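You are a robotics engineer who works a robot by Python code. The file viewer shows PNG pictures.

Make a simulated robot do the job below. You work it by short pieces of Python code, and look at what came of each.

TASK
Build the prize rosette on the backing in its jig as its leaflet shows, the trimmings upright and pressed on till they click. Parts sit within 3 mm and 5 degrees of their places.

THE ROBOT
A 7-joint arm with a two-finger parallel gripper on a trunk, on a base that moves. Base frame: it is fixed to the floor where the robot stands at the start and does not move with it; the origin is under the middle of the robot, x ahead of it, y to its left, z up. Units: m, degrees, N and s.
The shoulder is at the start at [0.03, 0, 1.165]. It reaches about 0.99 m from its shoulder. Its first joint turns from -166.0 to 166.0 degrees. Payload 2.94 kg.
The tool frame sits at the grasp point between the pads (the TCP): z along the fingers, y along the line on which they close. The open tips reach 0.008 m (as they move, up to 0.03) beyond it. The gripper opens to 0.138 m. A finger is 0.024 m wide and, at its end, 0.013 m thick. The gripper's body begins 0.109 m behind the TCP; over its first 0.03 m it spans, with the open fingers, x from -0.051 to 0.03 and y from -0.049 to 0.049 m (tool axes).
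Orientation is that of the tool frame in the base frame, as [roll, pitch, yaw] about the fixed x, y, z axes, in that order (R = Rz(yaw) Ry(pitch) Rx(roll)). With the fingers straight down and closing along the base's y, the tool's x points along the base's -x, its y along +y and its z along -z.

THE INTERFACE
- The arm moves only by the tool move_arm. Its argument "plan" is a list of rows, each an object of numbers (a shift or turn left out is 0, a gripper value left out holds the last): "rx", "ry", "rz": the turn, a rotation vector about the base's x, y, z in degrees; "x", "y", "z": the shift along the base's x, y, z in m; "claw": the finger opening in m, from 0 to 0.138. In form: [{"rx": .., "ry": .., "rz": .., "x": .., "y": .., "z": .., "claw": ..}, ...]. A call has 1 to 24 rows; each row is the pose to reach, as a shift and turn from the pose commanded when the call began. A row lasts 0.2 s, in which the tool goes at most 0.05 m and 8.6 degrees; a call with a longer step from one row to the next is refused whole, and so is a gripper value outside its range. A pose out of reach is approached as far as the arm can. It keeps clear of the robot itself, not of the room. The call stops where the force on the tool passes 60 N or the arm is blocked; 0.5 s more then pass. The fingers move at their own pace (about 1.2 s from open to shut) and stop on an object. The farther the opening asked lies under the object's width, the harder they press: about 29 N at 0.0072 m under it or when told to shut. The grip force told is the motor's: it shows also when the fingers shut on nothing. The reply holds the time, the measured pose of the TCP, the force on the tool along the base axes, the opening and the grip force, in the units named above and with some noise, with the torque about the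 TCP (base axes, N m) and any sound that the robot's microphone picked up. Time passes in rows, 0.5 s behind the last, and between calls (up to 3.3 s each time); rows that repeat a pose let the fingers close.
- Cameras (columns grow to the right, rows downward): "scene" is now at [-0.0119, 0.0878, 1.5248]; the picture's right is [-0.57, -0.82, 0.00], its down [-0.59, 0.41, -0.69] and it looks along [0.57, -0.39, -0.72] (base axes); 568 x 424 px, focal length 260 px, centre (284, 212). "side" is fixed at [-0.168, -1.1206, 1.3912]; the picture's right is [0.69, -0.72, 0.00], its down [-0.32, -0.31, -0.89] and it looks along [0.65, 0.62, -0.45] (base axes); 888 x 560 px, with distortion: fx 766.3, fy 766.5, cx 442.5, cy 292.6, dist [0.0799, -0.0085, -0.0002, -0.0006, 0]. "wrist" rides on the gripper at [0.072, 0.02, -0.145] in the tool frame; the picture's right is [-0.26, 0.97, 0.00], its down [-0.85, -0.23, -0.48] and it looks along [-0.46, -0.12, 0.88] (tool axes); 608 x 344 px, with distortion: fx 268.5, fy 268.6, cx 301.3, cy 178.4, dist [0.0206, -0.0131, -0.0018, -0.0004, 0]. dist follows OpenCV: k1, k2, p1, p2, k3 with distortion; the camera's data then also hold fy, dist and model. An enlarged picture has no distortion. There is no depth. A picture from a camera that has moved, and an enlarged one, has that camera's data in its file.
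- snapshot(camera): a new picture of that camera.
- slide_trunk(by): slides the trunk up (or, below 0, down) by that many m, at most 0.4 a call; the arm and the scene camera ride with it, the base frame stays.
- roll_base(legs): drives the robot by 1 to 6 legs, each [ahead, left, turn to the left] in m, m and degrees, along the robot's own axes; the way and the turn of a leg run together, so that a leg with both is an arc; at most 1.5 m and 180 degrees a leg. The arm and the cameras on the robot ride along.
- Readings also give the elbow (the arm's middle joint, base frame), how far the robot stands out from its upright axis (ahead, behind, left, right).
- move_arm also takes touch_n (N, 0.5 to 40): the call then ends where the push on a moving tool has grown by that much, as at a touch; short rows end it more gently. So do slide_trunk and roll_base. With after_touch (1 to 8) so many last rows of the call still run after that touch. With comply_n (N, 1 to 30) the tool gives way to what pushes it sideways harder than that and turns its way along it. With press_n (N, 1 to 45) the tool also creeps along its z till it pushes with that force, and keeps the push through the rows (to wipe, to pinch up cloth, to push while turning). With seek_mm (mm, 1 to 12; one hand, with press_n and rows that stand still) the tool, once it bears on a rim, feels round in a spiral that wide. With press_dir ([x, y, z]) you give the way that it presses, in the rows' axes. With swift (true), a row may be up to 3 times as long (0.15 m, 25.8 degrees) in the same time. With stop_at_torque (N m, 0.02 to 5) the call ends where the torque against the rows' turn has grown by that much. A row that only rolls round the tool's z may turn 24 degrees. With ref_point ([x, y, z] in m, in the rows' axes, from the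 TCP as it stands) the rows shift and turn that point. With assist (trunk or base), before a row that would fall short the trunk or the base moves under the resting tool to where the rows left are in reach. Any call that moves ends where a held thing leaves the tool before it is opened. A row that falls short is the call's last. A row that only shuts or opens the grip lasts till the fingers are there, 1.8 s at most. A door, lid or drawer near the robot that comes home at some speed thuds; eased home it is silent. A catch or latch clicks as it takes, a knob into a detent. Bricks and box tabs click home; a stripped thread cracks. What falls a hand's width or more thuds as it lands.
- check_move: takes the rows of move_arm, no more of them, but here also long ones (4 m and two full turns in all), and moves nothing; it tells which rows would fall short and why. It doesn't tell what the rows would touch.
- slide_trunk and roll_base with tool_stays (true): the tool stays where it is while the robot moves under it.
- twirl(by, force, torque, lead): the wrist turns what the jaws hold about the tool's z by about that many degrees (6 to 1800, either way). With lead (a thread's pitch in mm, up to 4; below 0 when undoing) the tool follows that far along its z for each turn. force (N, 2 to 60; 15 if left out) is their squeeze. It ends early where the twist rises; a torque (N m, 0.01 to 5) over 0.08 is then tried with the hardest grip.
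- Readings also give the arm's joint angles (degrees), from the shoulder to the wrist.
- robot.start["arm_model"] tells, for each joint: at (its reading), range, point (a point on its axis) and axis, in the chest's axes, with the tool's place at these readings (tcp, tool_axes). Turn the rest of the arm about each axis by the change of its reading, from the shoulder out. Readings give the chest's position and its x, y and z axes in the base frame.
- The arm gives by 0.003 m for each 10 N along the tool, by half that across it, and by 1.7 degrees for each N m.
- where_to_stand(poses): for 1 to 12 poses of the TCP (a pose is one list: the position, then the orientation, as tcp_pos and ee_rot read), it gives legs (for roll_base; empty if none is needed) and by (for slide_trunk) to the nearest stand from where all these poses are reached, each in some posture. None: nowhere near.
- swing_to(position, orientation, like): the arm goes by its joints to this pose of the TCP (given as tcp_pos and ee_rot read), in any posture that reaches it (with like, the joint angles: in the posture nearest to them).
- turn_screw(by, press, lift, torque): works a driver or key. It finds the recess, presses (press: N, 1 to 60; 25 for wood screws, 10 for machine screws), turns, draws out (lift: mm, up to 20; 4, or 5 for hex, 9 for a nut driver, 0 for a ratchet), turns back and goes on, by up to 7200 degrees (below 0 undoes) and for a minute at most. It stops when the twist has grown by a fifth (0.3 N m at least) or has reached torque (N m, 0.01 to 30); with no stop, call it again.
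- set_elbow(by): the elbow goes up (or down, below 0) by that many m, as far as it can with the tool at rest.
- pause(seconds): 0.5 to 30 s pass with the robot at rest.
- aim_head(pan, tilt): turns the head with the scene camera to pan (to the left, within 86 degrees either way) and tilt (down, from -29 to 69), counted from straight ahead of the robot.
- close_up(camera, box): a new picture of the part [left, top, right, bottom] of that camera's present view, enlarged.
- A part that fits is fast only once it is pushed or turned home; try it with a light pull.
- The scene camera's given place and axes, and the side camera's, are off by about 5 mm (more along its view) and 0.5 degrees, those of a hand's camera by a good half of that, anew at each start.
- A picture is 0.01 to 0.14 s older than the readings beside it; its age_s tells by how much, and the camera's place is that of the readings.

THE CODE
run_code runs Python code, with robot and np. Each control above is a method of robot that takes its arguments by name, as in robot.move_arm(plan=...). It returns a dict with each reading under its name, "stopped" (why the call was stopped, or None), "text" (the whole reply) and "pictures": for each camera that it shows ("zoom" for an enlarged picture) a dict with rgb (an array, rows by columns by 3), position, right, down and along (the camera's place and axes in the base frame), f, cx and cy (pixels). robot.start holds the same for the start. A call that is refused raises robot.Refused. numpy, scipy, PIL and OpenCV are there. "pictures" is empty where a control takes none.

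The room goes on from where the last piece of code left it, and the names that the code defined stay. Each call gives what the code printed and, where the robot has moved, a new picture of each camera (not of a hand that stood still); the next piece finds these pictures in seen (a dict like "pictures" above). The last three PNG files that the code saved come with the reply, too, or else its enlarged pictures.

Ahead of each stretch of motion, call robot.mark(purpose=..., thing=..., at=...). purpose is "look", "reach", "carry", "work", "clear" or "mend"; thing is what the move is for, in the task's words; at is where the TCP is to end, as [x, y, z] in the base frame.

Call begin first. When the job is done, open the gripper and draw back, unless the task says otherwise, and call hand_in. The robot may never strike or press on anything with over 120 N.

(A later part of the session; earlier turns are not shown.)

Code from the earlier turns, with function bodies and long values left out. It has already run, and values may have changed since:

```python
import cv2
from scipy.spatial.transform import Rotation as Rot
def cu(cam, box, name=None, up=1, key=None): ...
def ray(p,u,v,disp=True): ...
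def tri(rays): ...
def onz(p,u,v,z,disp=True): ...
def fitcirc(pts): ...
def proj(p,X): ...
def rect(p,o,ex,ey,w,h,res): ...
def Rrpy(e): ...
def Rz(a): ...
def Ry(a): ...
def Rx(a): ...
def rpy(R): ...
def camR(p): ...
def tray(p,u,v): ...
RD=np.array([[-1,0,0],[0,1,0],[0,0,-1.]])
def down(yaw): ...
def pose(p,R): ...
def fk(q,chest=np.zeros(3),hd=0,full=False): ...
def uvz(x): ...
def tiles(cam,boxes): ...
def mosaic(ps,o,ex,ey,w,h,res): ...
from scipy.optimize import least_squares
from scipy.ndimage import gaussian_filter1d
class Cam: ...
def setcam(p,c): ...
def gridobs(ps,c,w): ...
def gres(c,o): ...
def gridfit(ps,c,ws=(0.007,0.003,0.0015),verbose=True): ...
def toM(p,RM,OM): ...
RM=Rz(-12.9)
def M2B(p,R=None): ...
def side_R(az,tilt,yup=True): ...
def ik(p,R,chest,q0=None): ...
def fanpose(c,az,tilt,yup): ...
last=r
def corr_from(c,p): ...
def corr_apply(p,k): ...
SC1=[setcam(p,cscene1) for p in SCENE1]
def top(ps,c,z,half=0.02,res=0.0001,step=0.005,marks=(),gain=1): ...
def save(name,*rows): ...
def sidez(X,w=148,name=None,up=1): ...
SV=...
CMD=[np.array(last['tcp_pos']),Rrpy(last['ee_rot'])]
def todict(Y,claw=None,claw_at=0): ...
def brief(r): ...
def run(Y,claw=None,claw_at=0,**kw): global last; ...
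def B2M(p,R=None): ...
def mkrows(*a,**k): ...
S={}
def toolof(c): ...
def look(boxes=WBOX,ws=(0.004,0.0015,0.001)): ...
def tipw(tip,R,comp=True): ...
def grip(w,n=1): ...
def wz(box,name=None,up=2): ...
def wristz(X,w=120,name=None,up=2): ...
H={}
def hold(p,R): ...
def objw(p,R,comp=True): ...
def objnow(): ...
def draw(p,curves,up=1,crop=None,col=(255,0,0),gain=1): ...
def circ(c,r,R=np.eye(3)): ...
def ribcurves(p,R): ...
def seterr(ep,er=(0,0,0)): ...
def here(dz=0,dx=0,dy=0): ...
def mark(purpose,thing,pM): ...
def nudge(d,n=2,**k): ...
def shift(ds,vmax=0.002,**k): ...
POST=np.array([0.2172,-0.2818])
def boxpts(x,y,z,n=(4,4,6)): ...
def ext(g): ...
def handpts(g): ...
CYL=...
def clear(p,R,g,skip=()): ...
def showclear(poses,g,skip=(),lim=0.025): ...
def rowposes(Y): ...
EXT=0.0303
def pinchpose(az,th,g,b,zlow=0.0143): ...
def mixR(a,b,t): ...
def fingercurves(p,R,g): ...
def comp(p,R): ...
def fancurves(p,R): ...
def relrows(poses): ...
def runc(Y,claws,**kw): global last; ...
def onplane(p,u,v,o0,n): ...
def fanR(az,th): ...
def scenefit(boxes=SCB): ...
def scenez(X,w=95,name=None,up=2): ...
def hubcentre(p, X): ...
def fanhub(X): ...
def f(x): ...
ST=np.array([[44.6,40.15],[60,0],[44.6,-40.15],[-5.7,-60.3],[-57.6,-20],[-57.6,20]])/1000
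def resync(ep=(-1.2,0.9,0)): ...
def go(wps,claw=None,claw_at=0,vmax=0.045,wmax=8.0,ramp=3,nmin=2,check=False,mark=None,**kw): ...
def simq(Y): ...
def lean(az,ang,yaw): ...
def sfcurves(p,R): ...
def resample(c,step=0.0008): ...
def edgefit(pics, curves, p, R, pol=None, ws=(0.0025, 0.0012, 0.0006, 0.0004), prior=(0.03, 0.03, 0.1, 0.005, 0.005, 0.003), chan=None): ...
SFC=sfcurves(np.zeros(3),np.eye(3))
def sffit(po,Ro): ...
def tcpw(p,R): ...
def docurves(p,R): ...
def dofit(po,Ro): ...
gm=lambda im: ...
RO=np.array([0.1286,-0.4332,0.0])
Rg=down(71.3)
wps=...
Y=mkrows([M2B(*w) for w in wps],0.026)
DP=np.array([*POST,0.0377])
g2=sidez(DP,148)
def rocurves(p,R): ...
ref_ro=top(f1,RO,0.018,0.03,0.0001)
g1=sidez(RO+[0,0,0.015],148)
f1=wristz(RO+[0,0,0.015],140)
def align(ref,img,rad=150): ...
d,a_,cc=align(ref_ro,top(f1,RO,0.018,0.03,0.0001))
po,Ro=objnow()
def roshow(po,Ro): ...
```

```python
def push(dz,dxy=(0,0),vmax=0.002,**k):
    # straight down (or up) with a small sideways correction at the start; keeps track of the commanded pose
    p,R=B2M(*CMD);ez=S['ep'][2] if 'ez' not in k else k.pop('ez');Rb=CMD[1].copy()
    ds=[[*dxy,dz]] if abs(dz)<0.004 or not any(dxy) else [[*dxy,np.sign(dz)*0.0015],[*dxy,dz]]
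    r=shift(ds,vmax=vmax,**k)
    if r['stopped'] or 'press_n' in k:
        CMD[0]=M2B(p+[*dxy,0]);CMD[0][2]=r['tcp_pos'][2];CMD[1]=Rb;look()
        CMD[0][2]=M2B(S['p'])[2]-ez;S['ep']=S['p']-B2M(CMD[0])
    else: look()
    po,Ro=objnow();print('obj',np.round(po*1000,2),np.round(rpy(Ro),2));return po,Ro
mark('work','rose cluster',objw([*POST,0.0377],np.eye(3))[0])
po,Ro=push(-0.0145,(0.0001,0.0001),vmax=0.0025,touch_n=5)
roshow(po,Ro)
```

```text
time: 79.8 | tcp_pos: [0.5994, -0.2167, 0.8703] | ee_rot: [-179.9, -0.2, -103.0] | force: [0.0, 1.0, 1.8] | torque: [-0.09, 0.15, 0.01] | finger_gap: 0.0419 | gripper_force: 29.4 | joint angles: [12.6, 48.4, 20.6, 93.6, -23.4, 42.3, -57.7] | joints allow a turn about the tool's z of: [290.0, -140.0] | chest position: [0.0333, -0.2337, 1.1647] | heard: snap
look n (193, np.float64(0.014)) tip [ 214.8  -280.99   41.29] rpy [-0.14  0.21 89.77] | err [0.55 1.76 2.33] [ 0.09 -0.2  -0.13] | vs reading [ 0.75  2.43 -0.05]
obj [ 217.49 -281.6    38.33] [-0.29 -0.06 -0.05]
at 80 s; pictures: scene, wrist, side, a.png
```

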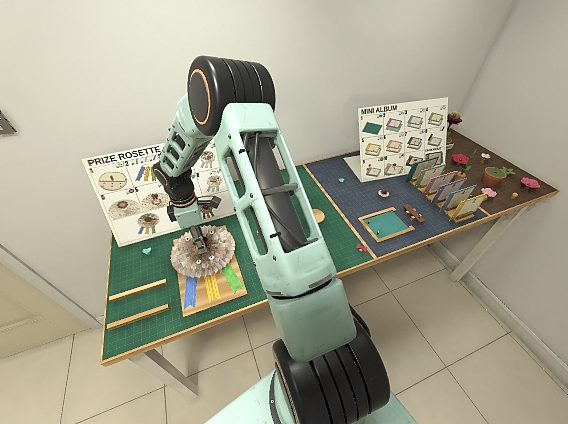

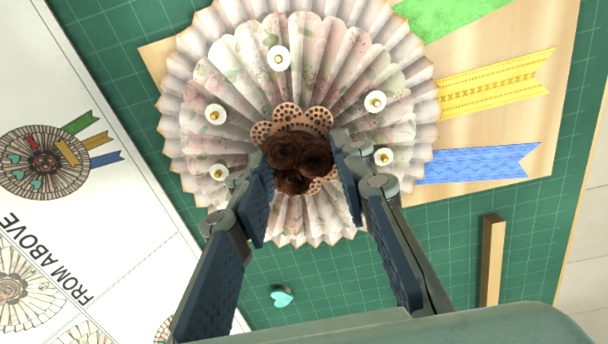

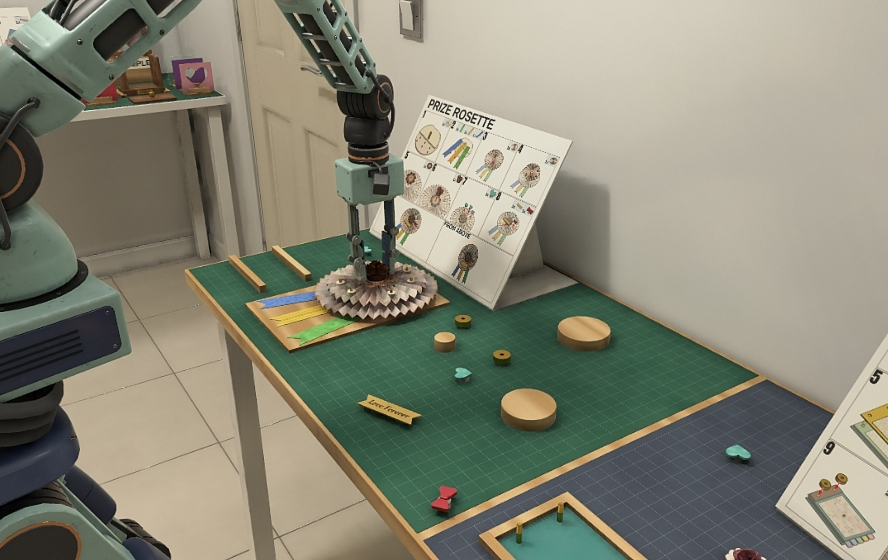

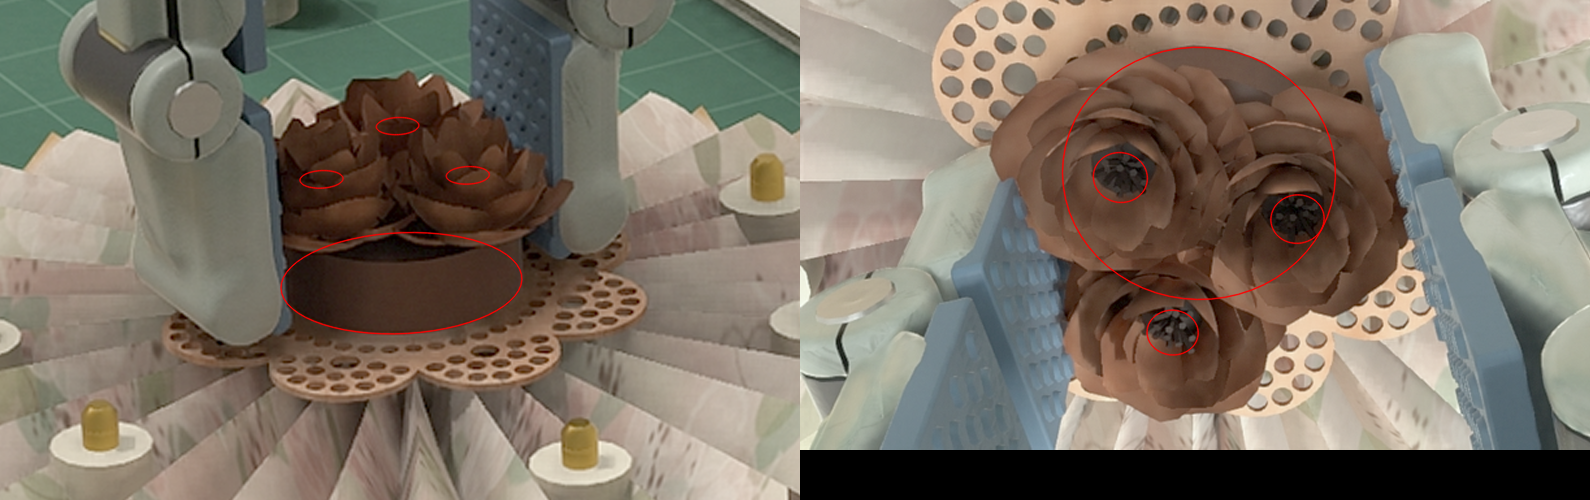

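```python
def sfpose(p=None,R=None):
    p=np.array([*POST,0.0365]) if p is None else p
    g=sidez(p,148);return edgefit([g]+S['tiles'],SFC[2:],p,np.eye(3) if R is None else R,ws=(0.002,0.001,0.0005))
po,Ro=push(-0.0017);sfpose()
po,Ro=push(0.0038);sfpose()
roshow(po,Ro)
```

```text
time: 80.3 | tcp_pos: [0.5994, -0.2167, 0.8703] | ee_rot: [-179.9, -0.1, -103.0] | force: [0.4, -0.3, 4.6] | torque: [-0.09, 0.14, 0.0] | finger_gap: 0.0419 | gripper_force: 28.8 | joint angles: [12.6, 48.4, 20.6, 93.5, -23.4, 42.3, -57.7] | joints allow a turn about the tool's z of: [290.0, -140.0] | chest position: [0.0331, -0.2339, 1.1648]
look n (193, np.float64(0.013)) tip [ 214.8  -281.02   41.28] rpy [-0.16  0.2  89.76] | err [0.54 1.74 4.01] [ 0.1  -0.22 -0.13] | vs reading [ 0.78  2.5  -0.08]
obj [ 217.49 -281.63   38.32] [-0.28 -0.08 -0.05]
fit [ 217.33 -281.99   36.96] [ 0.18 -0.1  -0.11] n [264, 106, 104, 27, 0] mad px 0.4
time: 81.3 | tcp_pos: [0.599, -0.2172, 0.8708] | ee_rot: [-179.7, -0.2, -103.1] | force: [-0.3, 0.6, -0.5] | torque: [0.0, 0.06, 0.0] | finger_gap: 0.0419 | gripper_force: 28.8 | joint angles: [12.8, 48.1, 20.7, 93.9, -23.3, 42.1, -57.8] | joints allow a turn about the tool's z of: [290.0, -140.0] | chest position: [0.0336, -0.2339, 1.1646]
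look n (192, np.float64(0.014)) tip [ 214.55 -281.54   41.8 ] rpy [-0.21  0.02 89.77] | err [0.27 1.11 0.74] [ 0.29 -0.26 -0.12] | vs reading [0.88 3.11 0.44]
obj [ 217.24 -282.14   38.85] [-0.09 -0.12 -0.04]
fit [ 217.1  -282.51   37.48] [ 0.44 -0.2  -0.08] n [269, 104, 106, 26, 0] mad px 0.36
at 81 s; pictures: scene, wrist, side, a.png
```

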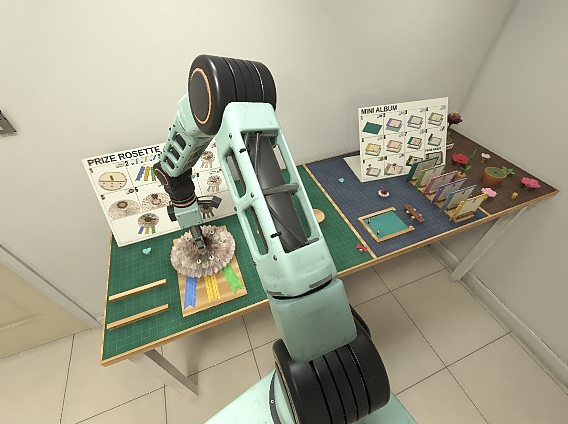

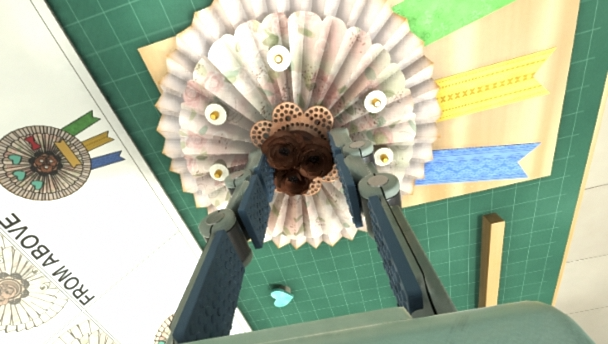

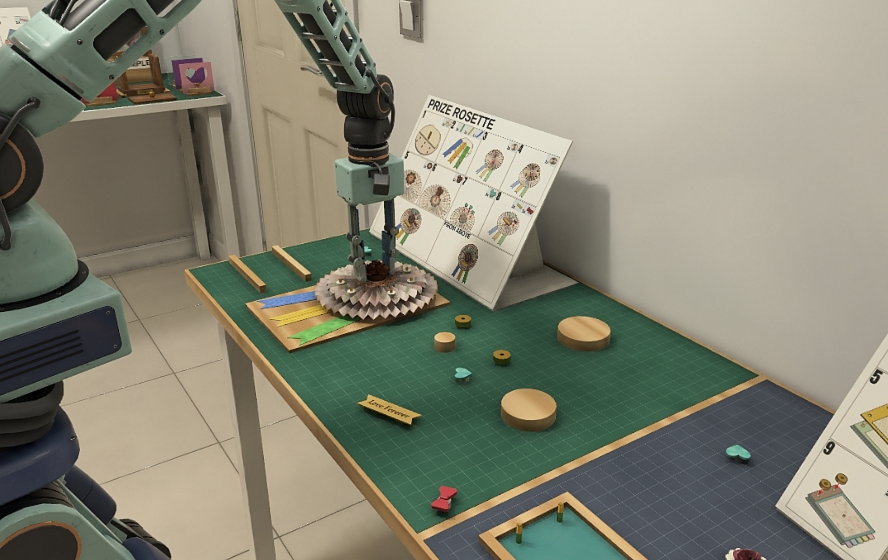

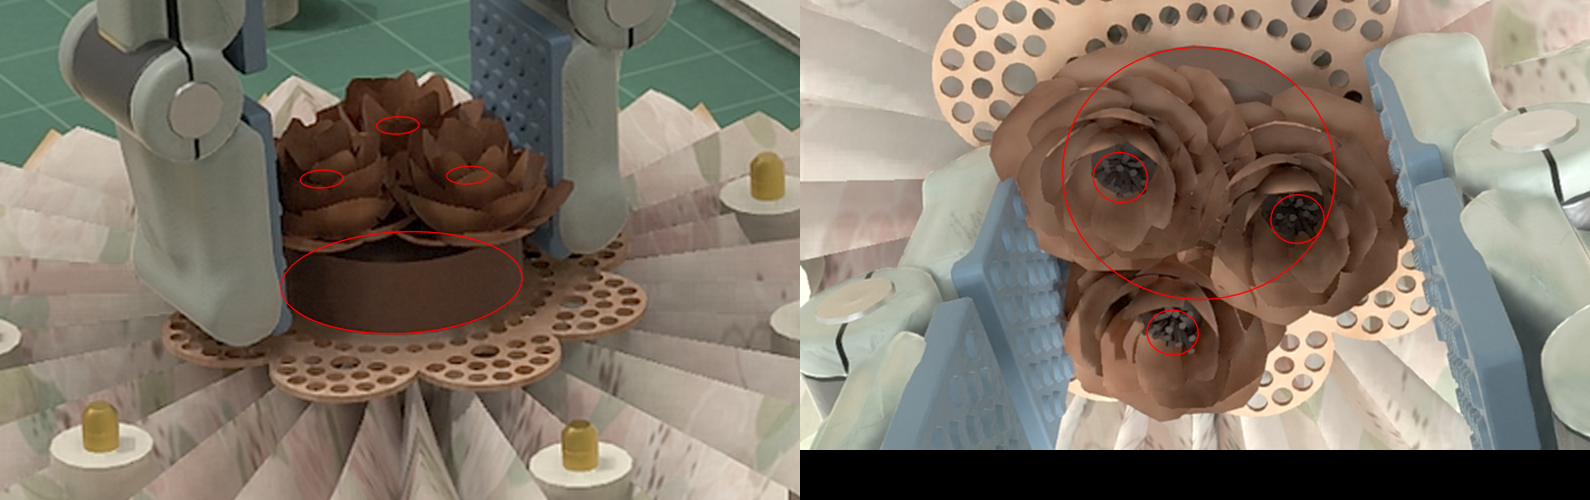

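```python
im=top(SV['h3'],[0.375,-0.895],0.0112,0.022).astype(float)
g_=cv2.GaussianBlur(im[...,1],(0,0),1.2);m=((g_>150)&(im[...,1]>im[...,0]*1.15)).astype(np.uint8)
ct=max(cv2.findContours(m,cv2.RETR_EXTERNAL,cv2.CHAIN_APPROX_NONE)[0],key=len)[:,0]+.5
XY=np.c_[0.375+0.022-ct[:,1]*1e-4,-0.895+0.022-ct[:,0]*1e-4]
from scipy.spatial import cKDTree
def sym(x):
    q=(XY-[0.375,-0.895])@Rz(x[0])[:2,:2]-[0,x[1]];return cKDTree(q).query(q*[1,-1])[0]*1000
s=least_squares(sym,[-140,0.0],x_scale=[1,1e-3],diff_step=1e-3);print(s.x,np.mean(s.fun))
q=(XY-[0.375,-0.895])@Rz(s.x[0])[:2,:2]-[0,s.x[1]];mid=(q[:,0].min()+q[:,0].max())/2;q[:,0]-=mid
print(q.min(0),q.max(0),'widest at',q[np.abs(q[:,1])>q[:,1].max()-0.0001,0].mean())
H3=np.r_[np.array([0.375,-0.895])+Rz(s.x[0])[:2,:2]@[mid,s.x[1]],0.0112]
if np.sum(q[:-1,0]*q[1:,1]-q[1:,0]*q[:-1,1])<0: q=q[::-1]
q=gaussian_filter1d(q,3,axis=0,mode='wrap')*1.004;HC=np.c_[q,np.zeros(len(q))][::4];HC=np.r_[HC,HC[:1]]
def hcurves(p,R): return [p+HC@R.T,circ(p-R[:,2]*0.0112,0.007,R)]
def best(ps,X): return max(ps,key=lambda p:min(*proj(p,X),*(np.array(p['rgb'].shape[1::-1])-proj(p,X))))
HP={}
gchan=lambda im:im[...,1]/100
for k,(c,a_) in {'h1':([0.286,-0.1051,0.0112],-4.4),'h2':([0.195,-0.5765,0.0112],142),'h3':(H3,s.x[0])}.items():
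    HP[k]=edgefit([SV[k],best(SC1,c)],[HC],np.array(c),Rz(a_),ws=(0.0015,0.0008,0.0005),prior=(1e-4,1e-4,0.2,0.005,0.005,0.002),chan=gchan)
save('a.png',[draw(SV[k],hcurves(*HP[k]),u,(HP[k][0]-[0,0,0.004],500,400),gain=1.5) for k,u in zip(HP,(5,4,3))],[draw(best(SC1,HP[k][0]),hcurves(*HP[k]),8,(HP[k][0]-[0,0,0.004],500,400),gain=1.5) for k in HP])
```

```text
[-139.8635   -0.    ] 0.04655456749826725
[-0.012  -0.0135] [0.012  0.0135] widest at 0.005485097083583687
fit [ 285.96 -104.75   11.13] [ 0.   -0.   -4.42] n [103, 103] mad px 0.22
fit [ 194.54 -576.59   11.04] [ -0.     0.   141.66] n [103, 103] mad px 0.24
fit [ 371.47 -898.01   11.01] [   0.      0.   -139.83] n [103, 103] mad px 0.23
at 81 s; pictures: a.png
```

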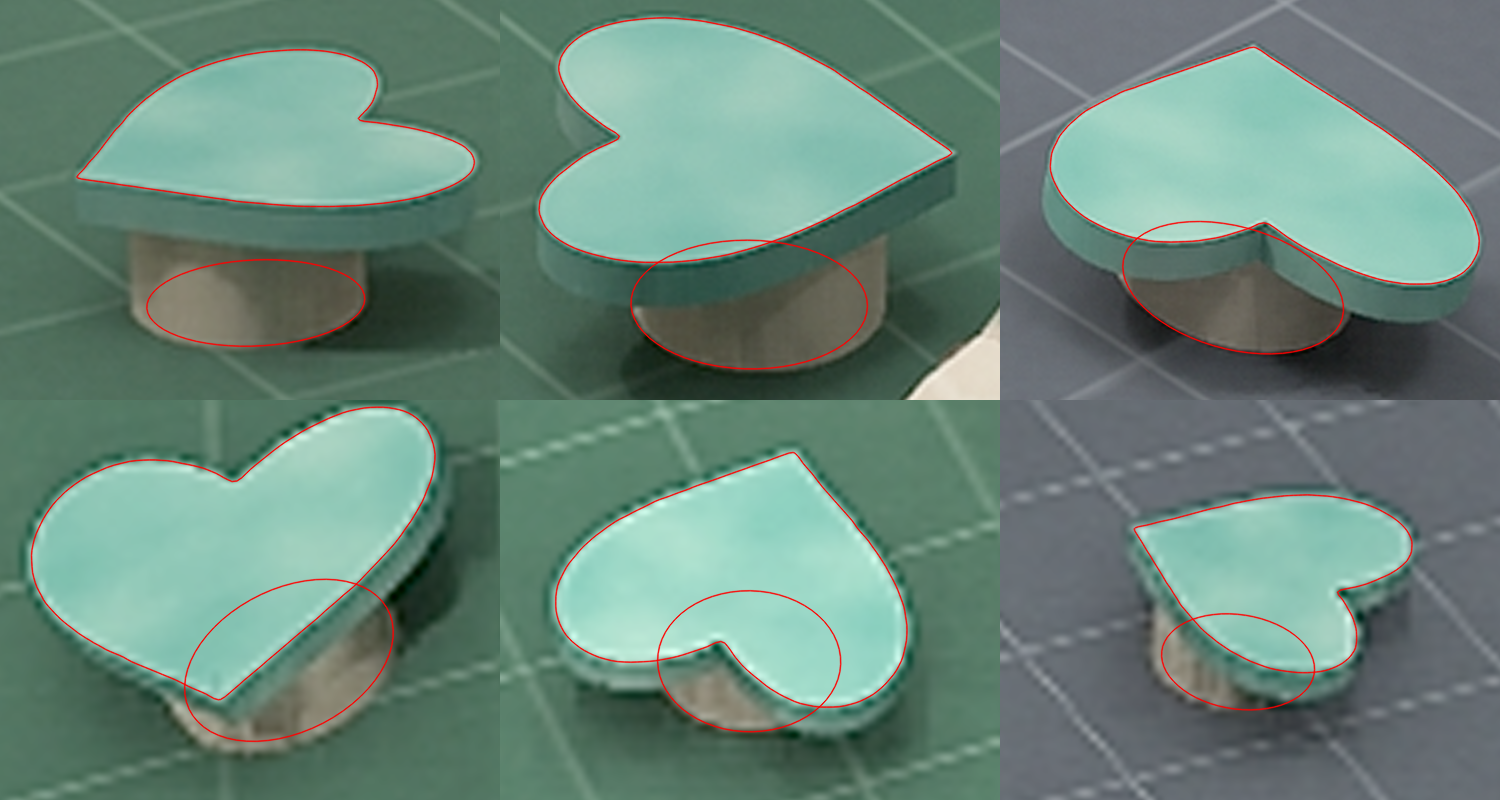

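```python
HC[:,0]+=0.0006
for k in HP: p_,R_=HP[k];HP[k]=(np.r_[(p_-R_[:,0]*0.0006)[:2],0.011],R_)
def hcurves(p,R): return [p+HC@R.T,circ(p-R[:,2]*0.011,0.0075,R)]
mark('clear','rose cluster',here(0.03)[0])
nudge([0,0.0002,-0.0008],2,claw=0.058,claw_at=0.5)
CYL['rose']=(*POST,0.026,0.067)
p_,R_=HP['h1'];gp=p_-R_[:,0]*0.000;gp[2]=0.0045+EXT;Rg=R_@RD
seterr([0.8,0.2,0.8],[-0.15,0,0]);p0_,R0_=here()
wps=[here(0.034,0.001,0.002),tcpw([0.252,-0.19,0.115],down(42)),tcpw([gp[0]-0.001,gp[1]-0.003,0.072],down(-3)),tcpw(gp+[0,0,0.001],Rg)]
Y=mkrows([M2B(*w) for w in wps],0.03,8.2);showclear(rowposes(Y)[2:],0.05,skip=('h1',));print(len(Y))
r=go(wps,vmax=0.03,wmax=8.2,claw=0.037,claw_at=0.35,mark=('reach','heart'))
look();print(S['p']*1000,gp*1000)
def hfit(po,Ro,prior=(0.05,0.05,0.2,0.005,0.005,0.002),extra=(),ws=(0.0015,0.0008,0.0004)):
    g1=sidez(po,148);f1=wristz(po,102)
    po,Ro=edgefit([g1,f1],[HC],po,Ro,ws=ws,prior=prior,chan=lambda im:(im[...,1]*2-im[...,0])/100)
    save('a.png',[draw(g1,hcurves(po,Ro)+list(extra),3,(po-[0,0,0.004],800,500),gain=1.3),draw(f1,hcurves(po,Ro)+list(extra),1.4,gain=1.3)]);return po,Ro
po,Ro=hfit(*HP['h1'],prior=(1e-4,1e-4,0.2,0.005,0.005,0.002))
SFp,SFR=sfpose()
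```

```text
time: 81.9 | tcp_pos: [0.6005, -0.2173, 0.8723] | ee_rot: [-179.7, -0.2, -103.1] | force: [0.3, -0.2, 0.7] | torque: [-0.01, 0.01, 0.03] | finger_gap: 0.0577 | gripper_force: 0.0 | joint angles: [12.8, 48.2, 20.7, 93.9, -23.3, 42.1, -57.8] | joints allow a turn about the tool's z of: [290.0, -140.0] | chest position: [0.0335, -0.2339, 1.1647]
{'rose': (11.8, 0), 'table': (5.2, 14)}
17
time: 85.7 | tcp_pos: [0.7065, -0.0598, 0.8362] | ee_rot: [-179.9, 0.2, 162.7] | force: [-0.5, 0.1, -0.3] | torque: [-0.02, 0.01, -0.03] | finger_gap: 0.0369 | gripper_force: 0.2 | joint angles: [-15.0, 69.4, 0.6, 51.9, -0.9, 58.7, 33.0] | joints allow a turn about the tool's z of: [160.0, -220.0] | chest position: [0.0336, -0.2339, 1.1647]
look n (114, np.float64(0.038)) tip [ 285.27 -105.36    5.91] rpy [-0.11 -0.29 -4.44] | err [ 0.56 -0.39  1.21] [-0.28 -0.28 -0.02] | vs reading [ 0.17 -1.17 -0.33]
[ 285.1248 -105.2935   36.2076] [ 285.3631 -104.7022   34.8   ]
fit [ 285.28 -104.63   11.14] [ 0.   -0.   -3.94] n [32, 103] mad px 0.47
fit [ 217.08 -282.39   36.89] [ 0.08 -0.06  0.05] n [288, 0, 0, 113, 0] mad px 0.27
at 86 s; pictures: scene, wrist, side, a.png
```

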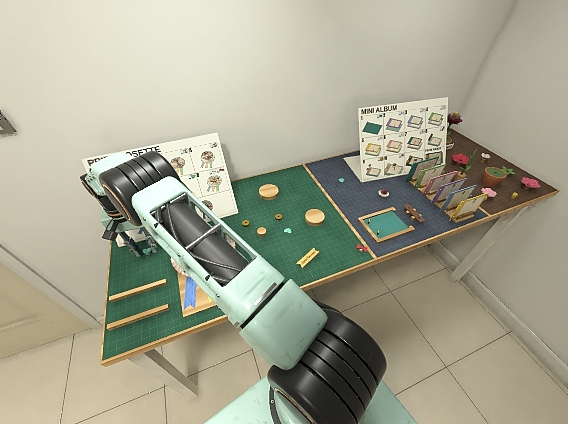

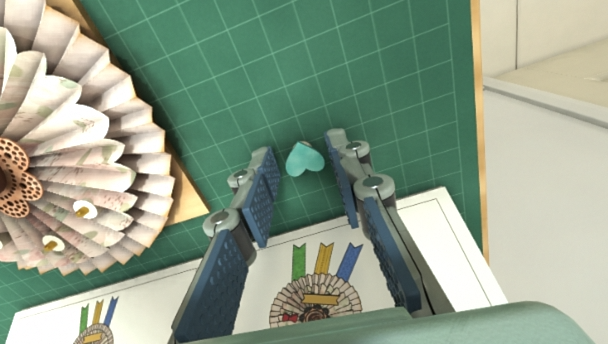

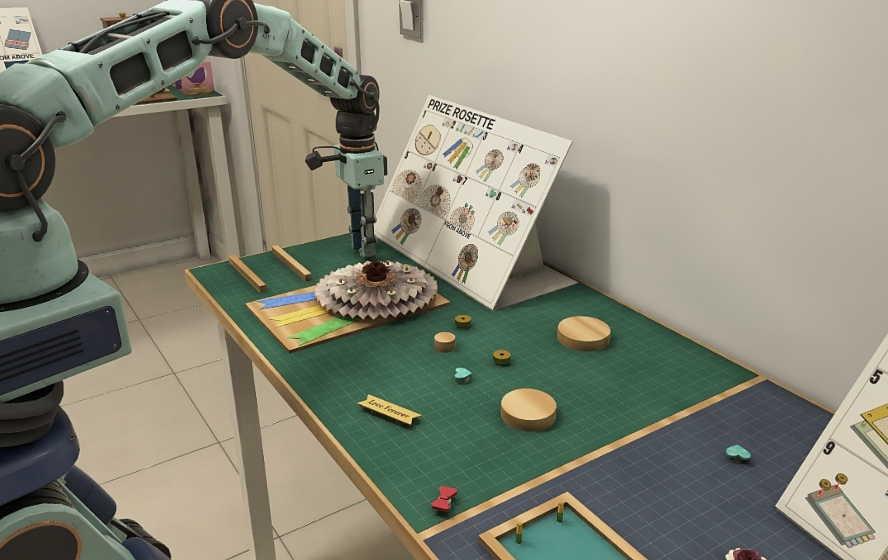

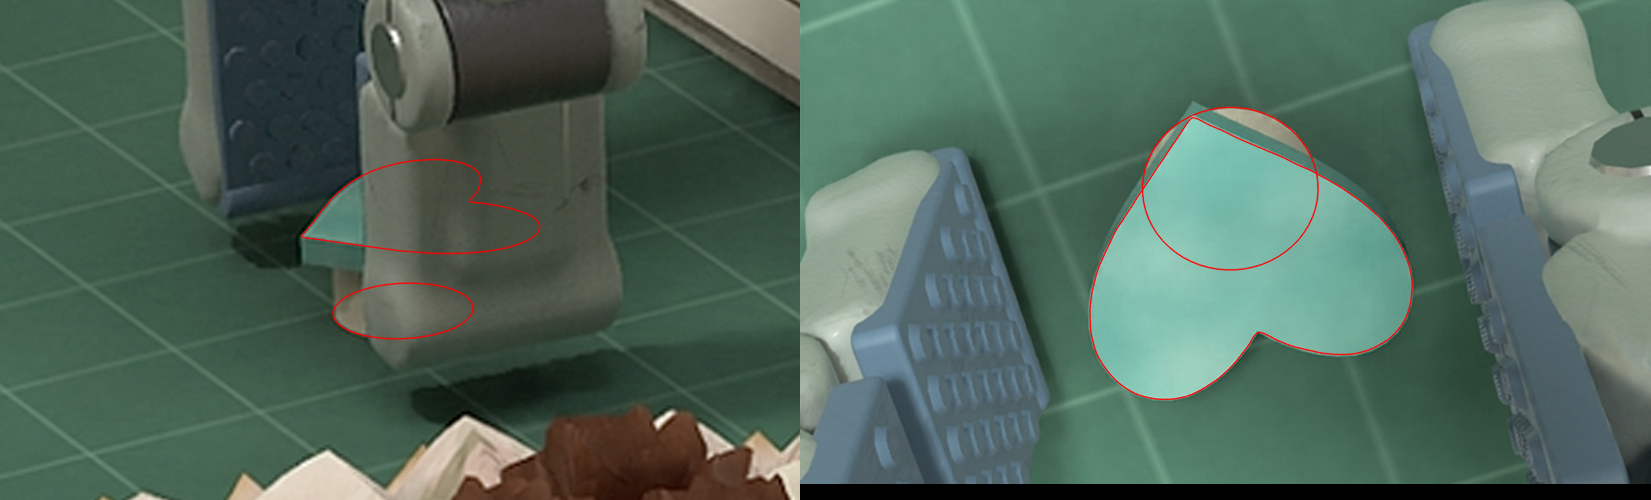

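```python
nudge([0,0.0005,-0.0012],2,claw=0.020)
look()
po,Ro=hfit(*HP['h1'],prior=(1e-4,1e-4,0.2,0.005,0.005,0.0002))
assert last['gripper_force']>10
hold(po,Ro);print(H['p']*1000)
def stud(i): return SFp+SFR@[*ST[i],0]
def studc(i): return [circ(stud(i),0.007),circ(stud(i)+[0,0,0.006],0.0013)]
T=stud(1);print(T)
seterr([0.4,-0.2,0.8],[-0.2,-0.1,0])
r=go([objw([po[0],po[1]-0.003,0.04],Rz(-4)),objw([0.281,-0.19,0.078],Rz(-2)),objw(T+[0,0.006,0.034],np.eye(3)),objw(T+[0,0,0.0195],np.eye(3))],vmax=0.028,ramp=3.5,mark=('carry','heart',objw(T+[0,0,0.011],np.eye(3))[0]))
look();po,Ro=objnow();print(po*1000,rpy(Ro))
po,Ro=hfit(po,Ro,prior=(0.01,0.01,0.2,0.005,0.005,0.001),extra=studc(1));print((po-T)*1000)
```

```text
time: 86.1 | tcp_pos: [0.7068, -0.0589, 0.8349] | ee_rot: [-179.9, 0.2, 162.7] | force: [0.5, 0.0, 0.8] | torque: [0.0, -0.01, -0.01] | finger_gap: 0.0269 | gripper_force: 16.6 | joint angles: [-15.0, 69.7, 0.6, 51.5, -0.9, 58.8, 33.1] | joints allow a turn about the tool's z of: [150.0, -220.0] | chest position: [0.0335, -0.2339, 1.1647]
look n (116, np.float64(0.043)) tip [ 285.75 -104.78    4.59] rpy [-0.09 -0.31 -4.44] | err [ 1.02 -0.32  1.09] [-0.27 -0.31 -0.02] | vs reading [ 0.03 -1.41 -0.6 ]
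fit [ 285.27 -104.67   11.23] [ 0.   -0.   -4.14] n [26, 94] mad px 0.57
[ 0.4498  0.0665 23.6556]
[ 0.2771 -0.2823  0.037 ]
time: 88.8 | tcp_pos: [0.6628, -0.2307, 0.8803] | ee_rot: [-179.9, 0.4, 166.6] | force: [-0.1, -0.2, -0.9] | torque: [0.0, -0.01, 0.0] | finger_gap: 0.0269 | gripper_force: 17.3 | joint angles: [0.3, 52.9, 1.2, 77.9, -1.6, 48.7, 15.0] | joints allow a turn about the tool's z of: [190.0, -220.0] | chest position: [0.0336, -0.2339, 1.1647]
look n (359, np.float64(0.04)) tip [ 278.42 -281.46   50.38] rpy [-0.14 -0.51 -0.55] | err [1.15 0.78 1.37] [-0.24 -0.3  -0.25] | vs reading [-0.45 -1.29 -0.13]
[ 277.912  -281.3721   57.0229] [-0.0432 -0.2001 -0.2525]
fit [ 277.74 -281.34   57.51] [-3.41 -0.42 -0.57] n [35, 93] mad px 0.26
[ 0.6661  0.9928 20.5514]
at 89 s; pictures: scene, wrist, side, a.png
```

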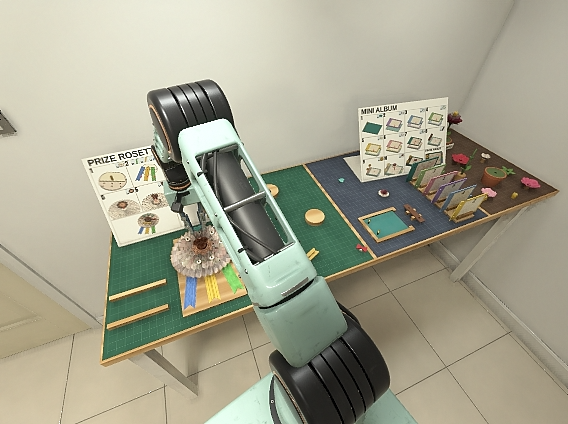

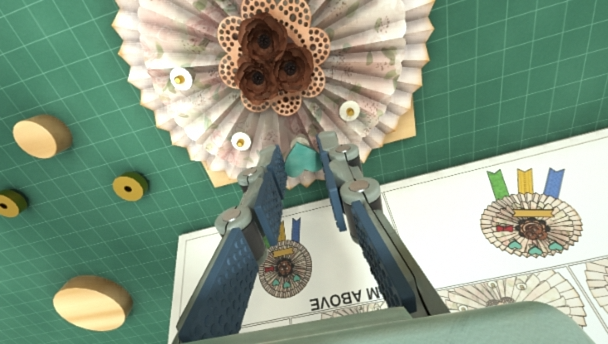

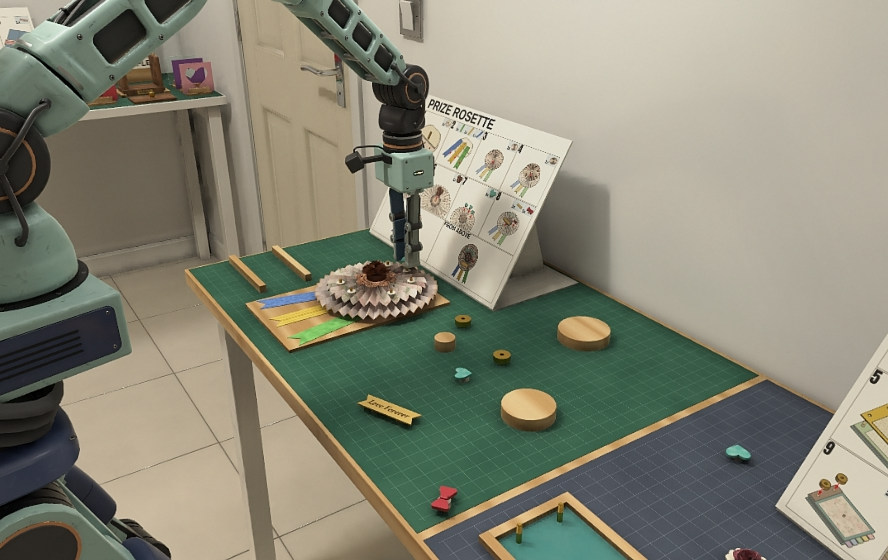

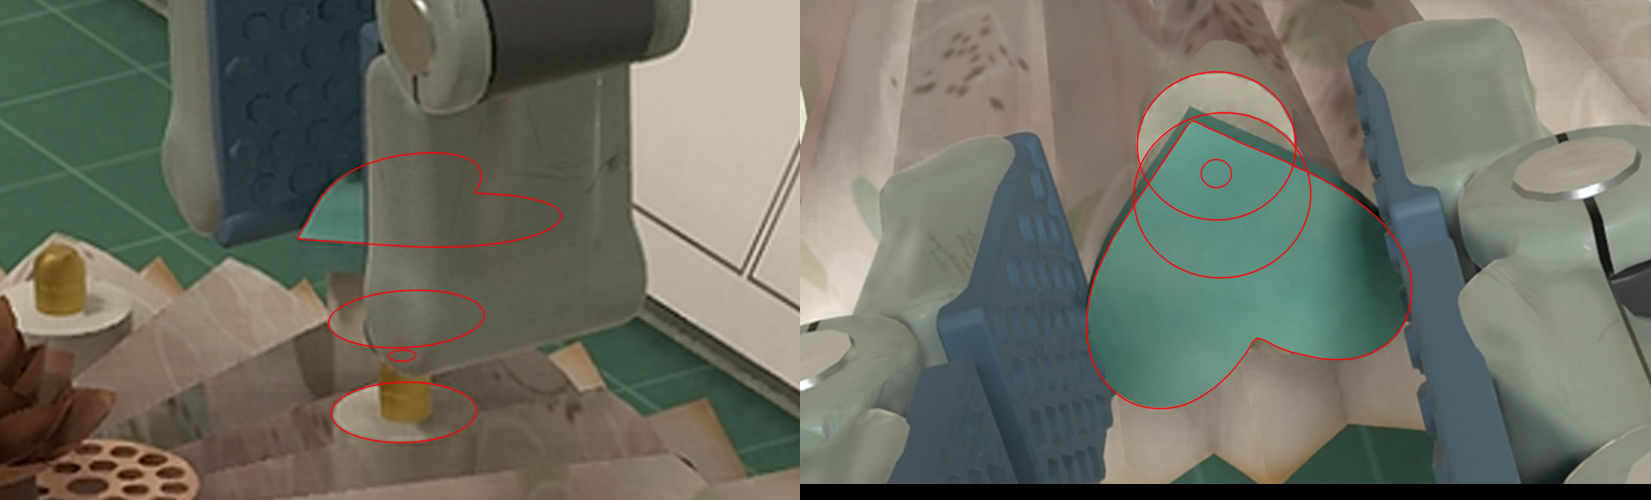

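```python
mark('work','heart',objw(T+[0,0,0.011],np.eye(3))[0])
po,Ro=push(-0.0102,(-0.0008,-0.0008),vmax=0.002,touch_n=6)
po,Ro=hfit(po,Ro,prior=(0.001,0.01,0.2,0.005,0.005,0.001),extra=studc(1));print((po-T)*1000)
```

```text
time: 90.2 | tcp_pos: [0.6581, -0.231, 0.8727] | ee_rot: [-179.9, 0.4, 166.5] | force: [-0.4, 0.2, 2.4] | torque: [0.02, 0.0, 0.0] | finger_gap: 0.0269 | gripper_force: 17.0 | joint angles: [0.4, 53.6, 1.2, 78.3, -1.6, 47.6, 15.0] | joints allow a turn about the tool's z of: [190.0, -220.0] | chest position: [0.0333, -0.2339, 1.1648] | heard: snap
look n (308, np.float64(0.039)) tip [ 276.88 -282.78   41.96] rpy [-0.11 -0.53 -0.57] | err [0.4  0.25 3.14] [-0.22 -0.32 -0.27] | vs reading [-0.69 -1.52 -0.54]
obj [ 276.37 -282.69   48.6 ] [-0.02 -0.22 -0.27]
fit [ 276.22 -282.62   49.  ] [-0.03 -0.64 -0.23] n [23, 95] mad px 0.49
[-0.8582 -0.2825 12.0464]
at 90 s; pictures: scene, wrist, side, a.png
```

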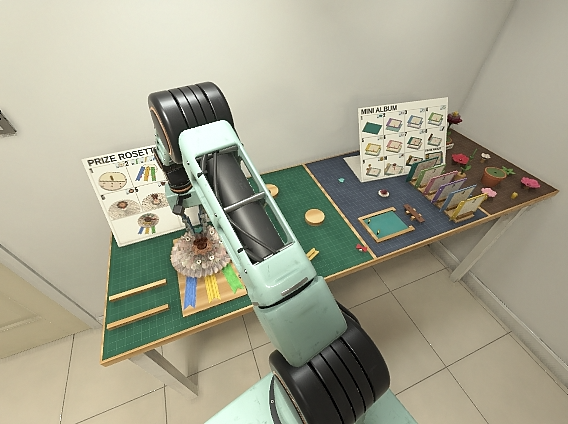

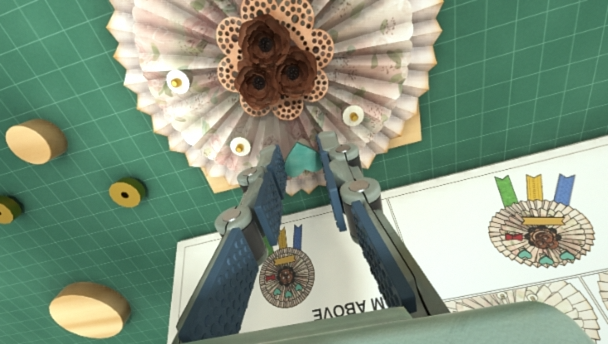

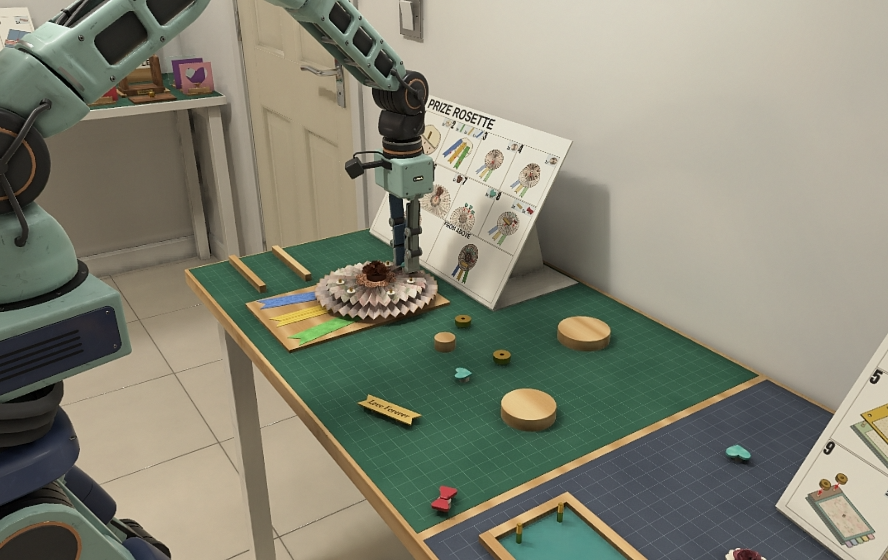

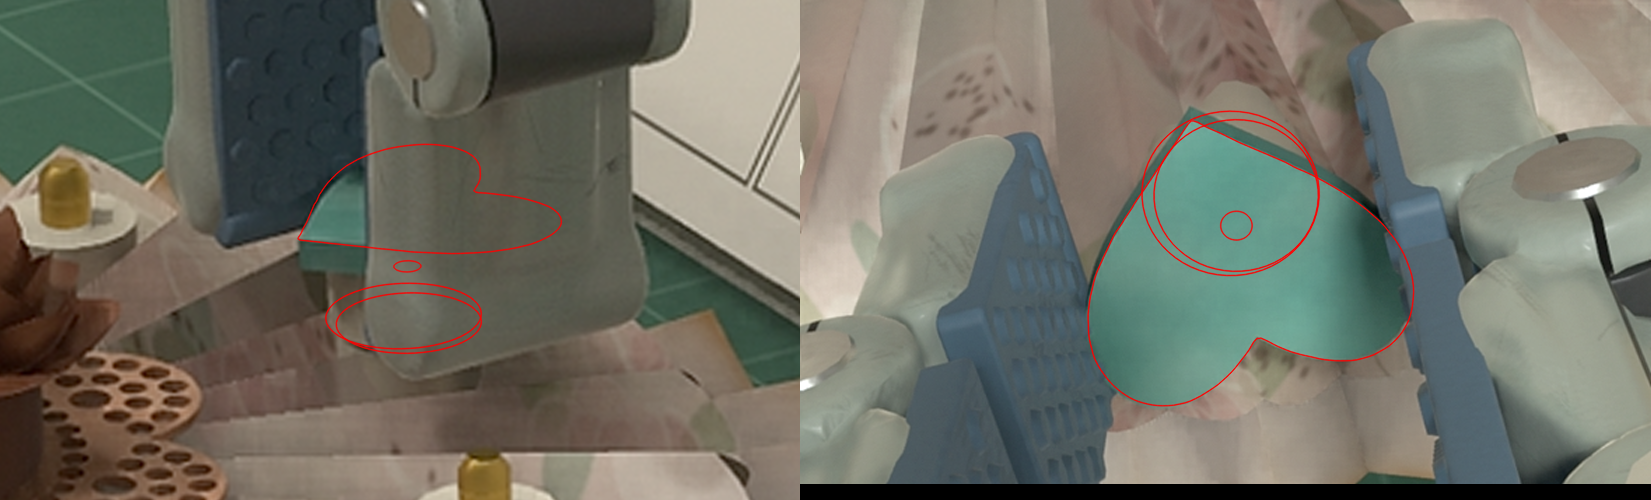

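```python
def sfpose2(idx):
    g=sidez(SFp,148);return edgefit([g]+S['tiles'],[SFC[2+i] for i in idx],SFp,SFR,ws=(0.002,0.001,0.0005))
a0=sfpose2([0,2,3,4,5])
po,Ro=push(-0.0015);a0=sfpose2([0,2,3,4,5]);z0=po[2]
po,Ro=push(0.0048,vmax=0.003);a1=sfpose2([0,2,3,4,5])
print('heart rose',(po[2]-z0)*1000,'stud rose',((a1[0]+a1[1]@[*ST[1],0])-(a0[0]+a0[1]@[*ST[1],0]))*1000)
po,Ro=hfit(po,Ro,prior=(0.001,0.01,0.2,0.005,0.005,0.001))
```

```text
fit [ 216.65 -282.74   36.96] [ 0.09 -0.04 -0.28] n [238, 88, 55, 0, 0] mad px 0.37
time: 90.7 | tcp_pos: [0.6593, -0.2328, 0.8706] | ee_rot: [180.0, 0.5, 166.5] | force: [-0.3, -0.1, 6.2] | torque: [0.05, 0.04, -0.02] | finger_gap: 0.0269 | gripper_force: 17.1 | joint angles: [0.4, 53.7, 1.2, 78.2, -1.6, 47.6, 14.9] | joints allow a turn about the tool's z of: [190.0, -220.0] | chest position: [0.033, -0.2339, 1.1648]
look n (308, np.float64(0.037)) tip [ 277.23 -282.55   41.14] rpy [-0.03 -0.57 -0.57] | err [0.73 0.43 3.83] [-0.13 -0.36 -0.27] | vs reading [-0.44 -0.92 -1.11]
obj [ 276.72 -282.48   47.78] [ 0.07 -0.26 -0.27]
fit [ 216.7  -282.68   37.03] [ 0.05  0.16 -0.29] n [237, 81, 55, 0, 0] mad px 0.41
time: 91.5 | tcp_pos: [0.6584, -0.2318, 0.8714] | ee_rot: [180.0, 0.4, 166.5] | force: [0.4, -0.9, -0.1] | torque: [0.05, -0.06, -0.02] | finger_gap: 0.0269 | gripper_force: 17.0 | joint angles: [0.4, 53.5, 1.2, 78.4, -1.5, 47.7, 14.9] | joints allow a turn about the tool's z of: [190.0, -220.0] | chest position: [0.0336, -0.2339, 1.1646]
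look n (310, np.float64(0.038)) tip [ 276.79 -282.42   41.86] rpy [-0.05 -0.5  -0.57] | err [ 0.33  0.57 -0.25] [-0.15 -0.29 -0.27] | vs reading [-0.52 -1.08  0.15]
obj [ 276.28 -282.34   48.5 ] [ 0.05 -0.19 -0.27]
fit [ 216.28 -282.53   37.47] [-0.34 -0.04 -0.3 ] n [240, 82, 55, 0, 0] mad px 0.29
heart rose 0.7224192636682003 stud rose [-0.4161  0.1395  0.6484]
fit [ 276.24 -282.31   48.66] [ 0.04 -0.67 -0.23] n [28, 95] mad px 0.56
at 92 s; pictures: scene, wrist, side, a.png
```

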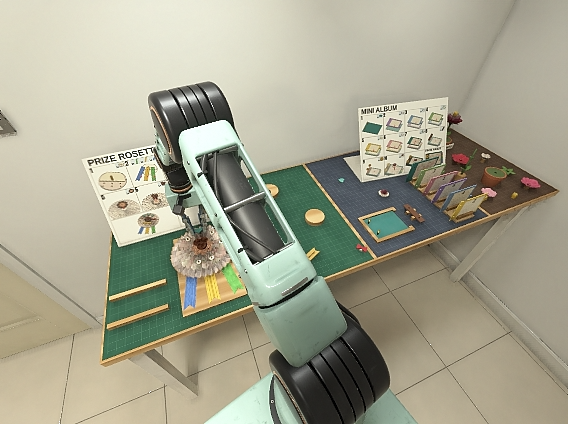

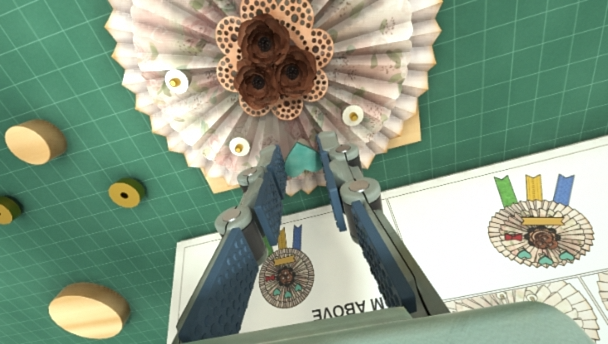

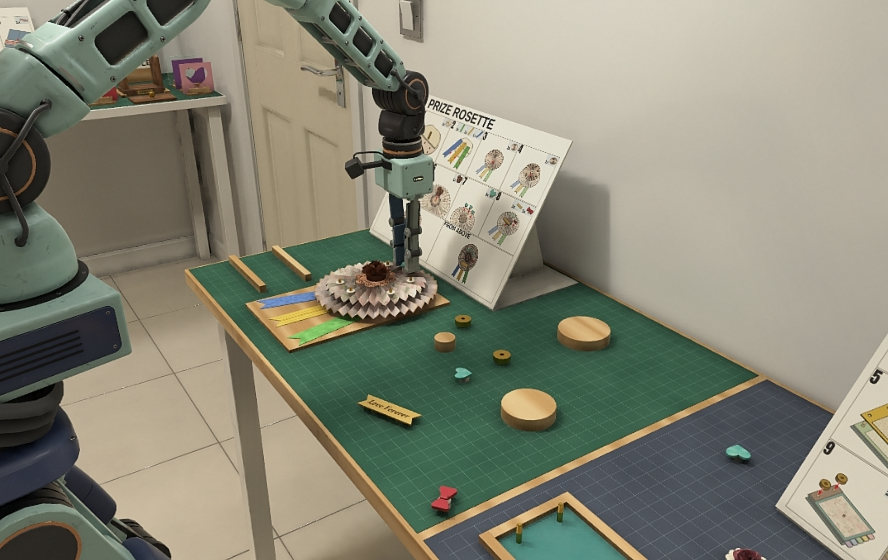

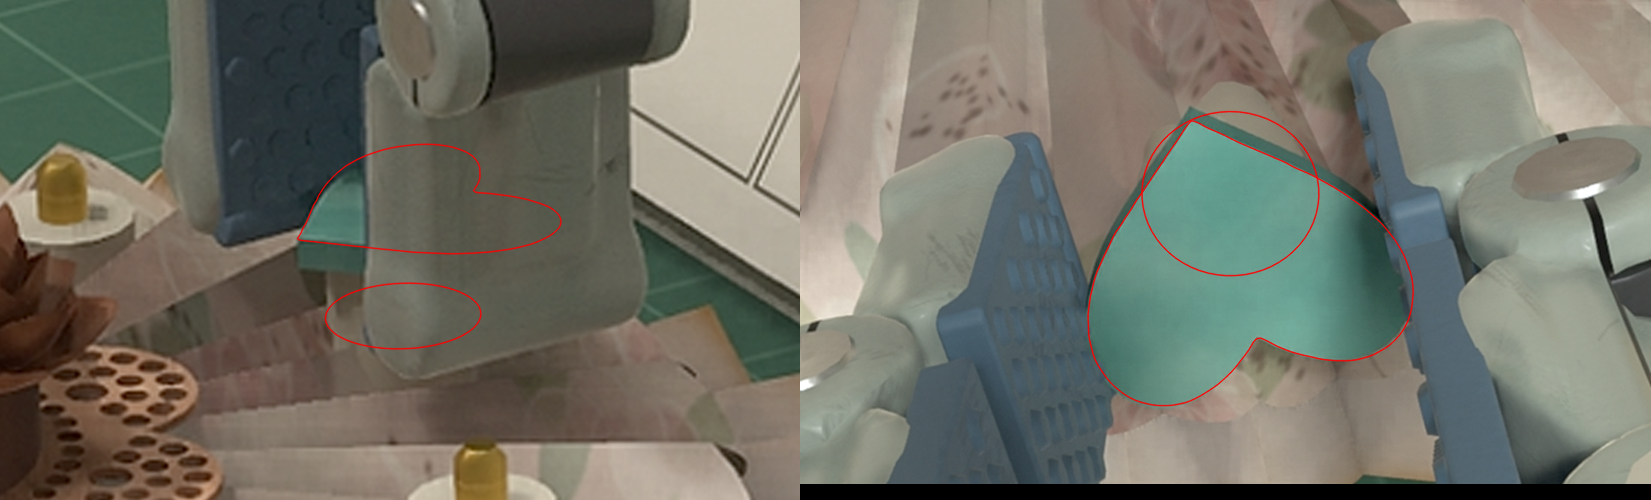

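```python
mark('clear','heart',here(0.03)[0])
nudge([0.0003,0.0002,-0.001],2,claw=0.036,claw_at=0.5)
CYL['h1']=(*stud(1)[:2],0.016,0.048)
p_,R_=HP['h2'];gp=p_-R_[:,0]*0.0015;gp[2]=0.0045+EXT;Rg=R_@RD
seterr([-0.8,1.2,0.5],[0.2,0,0])
wps=[here(0.018,0,-0.001),tcpw([0.24,-0.44,0.105],down(70)),tcpw(gp+[0,0,0.018],Rg)]
Y=go(wps,vmax=0.035,wmax=8.4,ramp=2.5,check=True);showclear(rowposes(Y)[2:],0.036,skip=('h2',));print(simq(Y)[-1])
r=go(wps,vmax=0.035,wmax=8.4,ramp=2.5,mark=('reach','heart',gp))
look()
r=go([comp(gp,here()[1])],vmax=0.008,ramp=2)
look();print(S['p']*1000,gp*1000)
po,Ro=hfit(*HP['h2'],prior=(1e-4,1e-4,0.2,0.005,0.005,0.002))
SFp,SFR=sfpose2([0,2,3,4,5])
g=sidez(stud(1),148);save('b.png',draw(g,hcurves(stud(1)+[0,0,0.011],SFR),1))
```

```text
time: 92.2 | tcp_pos: [0.6584, -0.2318, 0.8716] | ee_rot: [180.0, 0.4, 166.5] | force: [0.5, -0.2, 0.3] | torque: [0.0, 0.01, 0.02] | finger_gap: 0.0363 | gripper_force: 0.0 | joint angles: [0.4, 53.5, 1.2, 78.4, -1.5, 47.6, 14.9] | joints allow a turn about the tool's z of: [190.0, -220.0] | chest position: [0.0335, -0.2339, 1.1647]
20 every row is in reach
{'h1': (18.9, 0), 'rose': (9.4, 0), 'sf': (23.7, 0), 'table': (21.7, 17)}
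[  53   52   31   96  -38   43 -132]
time: 96.6 | tcp_pos: [0.5156, -0.503, 0.8524] | ee_rot: [-179.9, 0.1, -51.1] | force: [-0.1, -0.5, -0.4] | torque: [-0.01, 0.01, 0.01] | finger_gap: 0.0363 | gripper_force: 0.2 | joint angles: [53.9, 52.5, 32.3, 95.9, -38.0, 43.1, -132.0] | joints allow a turn about the tool's z of: [360.0, -60.0] | chest position: [0.0335, -0.2339, 1.1644]
look n (390, np.float64(0.033)) tip [ 195.29 -578.29   22.31] rpy [ -0.18  -0.2  141.78] | err [-1.68  0.66  0.31] [0.46 0.04 0.13] | vs reading [-2.49  2.79 -0.5 ]
time: 97.7 | tcp_pos: [0.5152, -0.5006, 0.8353] | ee_rot: [-179.9, 0.1, -51.1] | force: [-0.4, 0.3, -0.5] | torque: [-0.02, 0.02, 0.01] | finger_gap: 0.0363 | gripper_force: 0.1 | joint angles: [53.0, 54.3, 31.1, 95.5, -38.9, 41.6, -131.0] | joints allow a turn about the tool's z of: [360.0, -60.0] | chest position: [0.0335, -0.2339, 1.1644]
look n (345, np.float64(0.03)) tip [ 195.46 -577.34    5.38] rpy [ -0.13  -0.18 141.57] | err [-2.37  1.09  1.19] [ 0.41  0.06 -0.09] | vs reading [-1.68  3.77 -0.09]
[ 195.4903 -577.4544   35.6797] [ 196.1864 -577.8881   34.8   ]
fit [ 195.4  -577.37   12.13] [ -0.    -0.   141.69] n [3, 103] mad px 0.26
fit [ 216.32 -281.73   36.84] [ 0.05 -0.09  0.32] n [237, 0, 0, 35, 0] mad px 0.3
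at 98 s; pictures: scene, wrist, side, a.png, b.png
```

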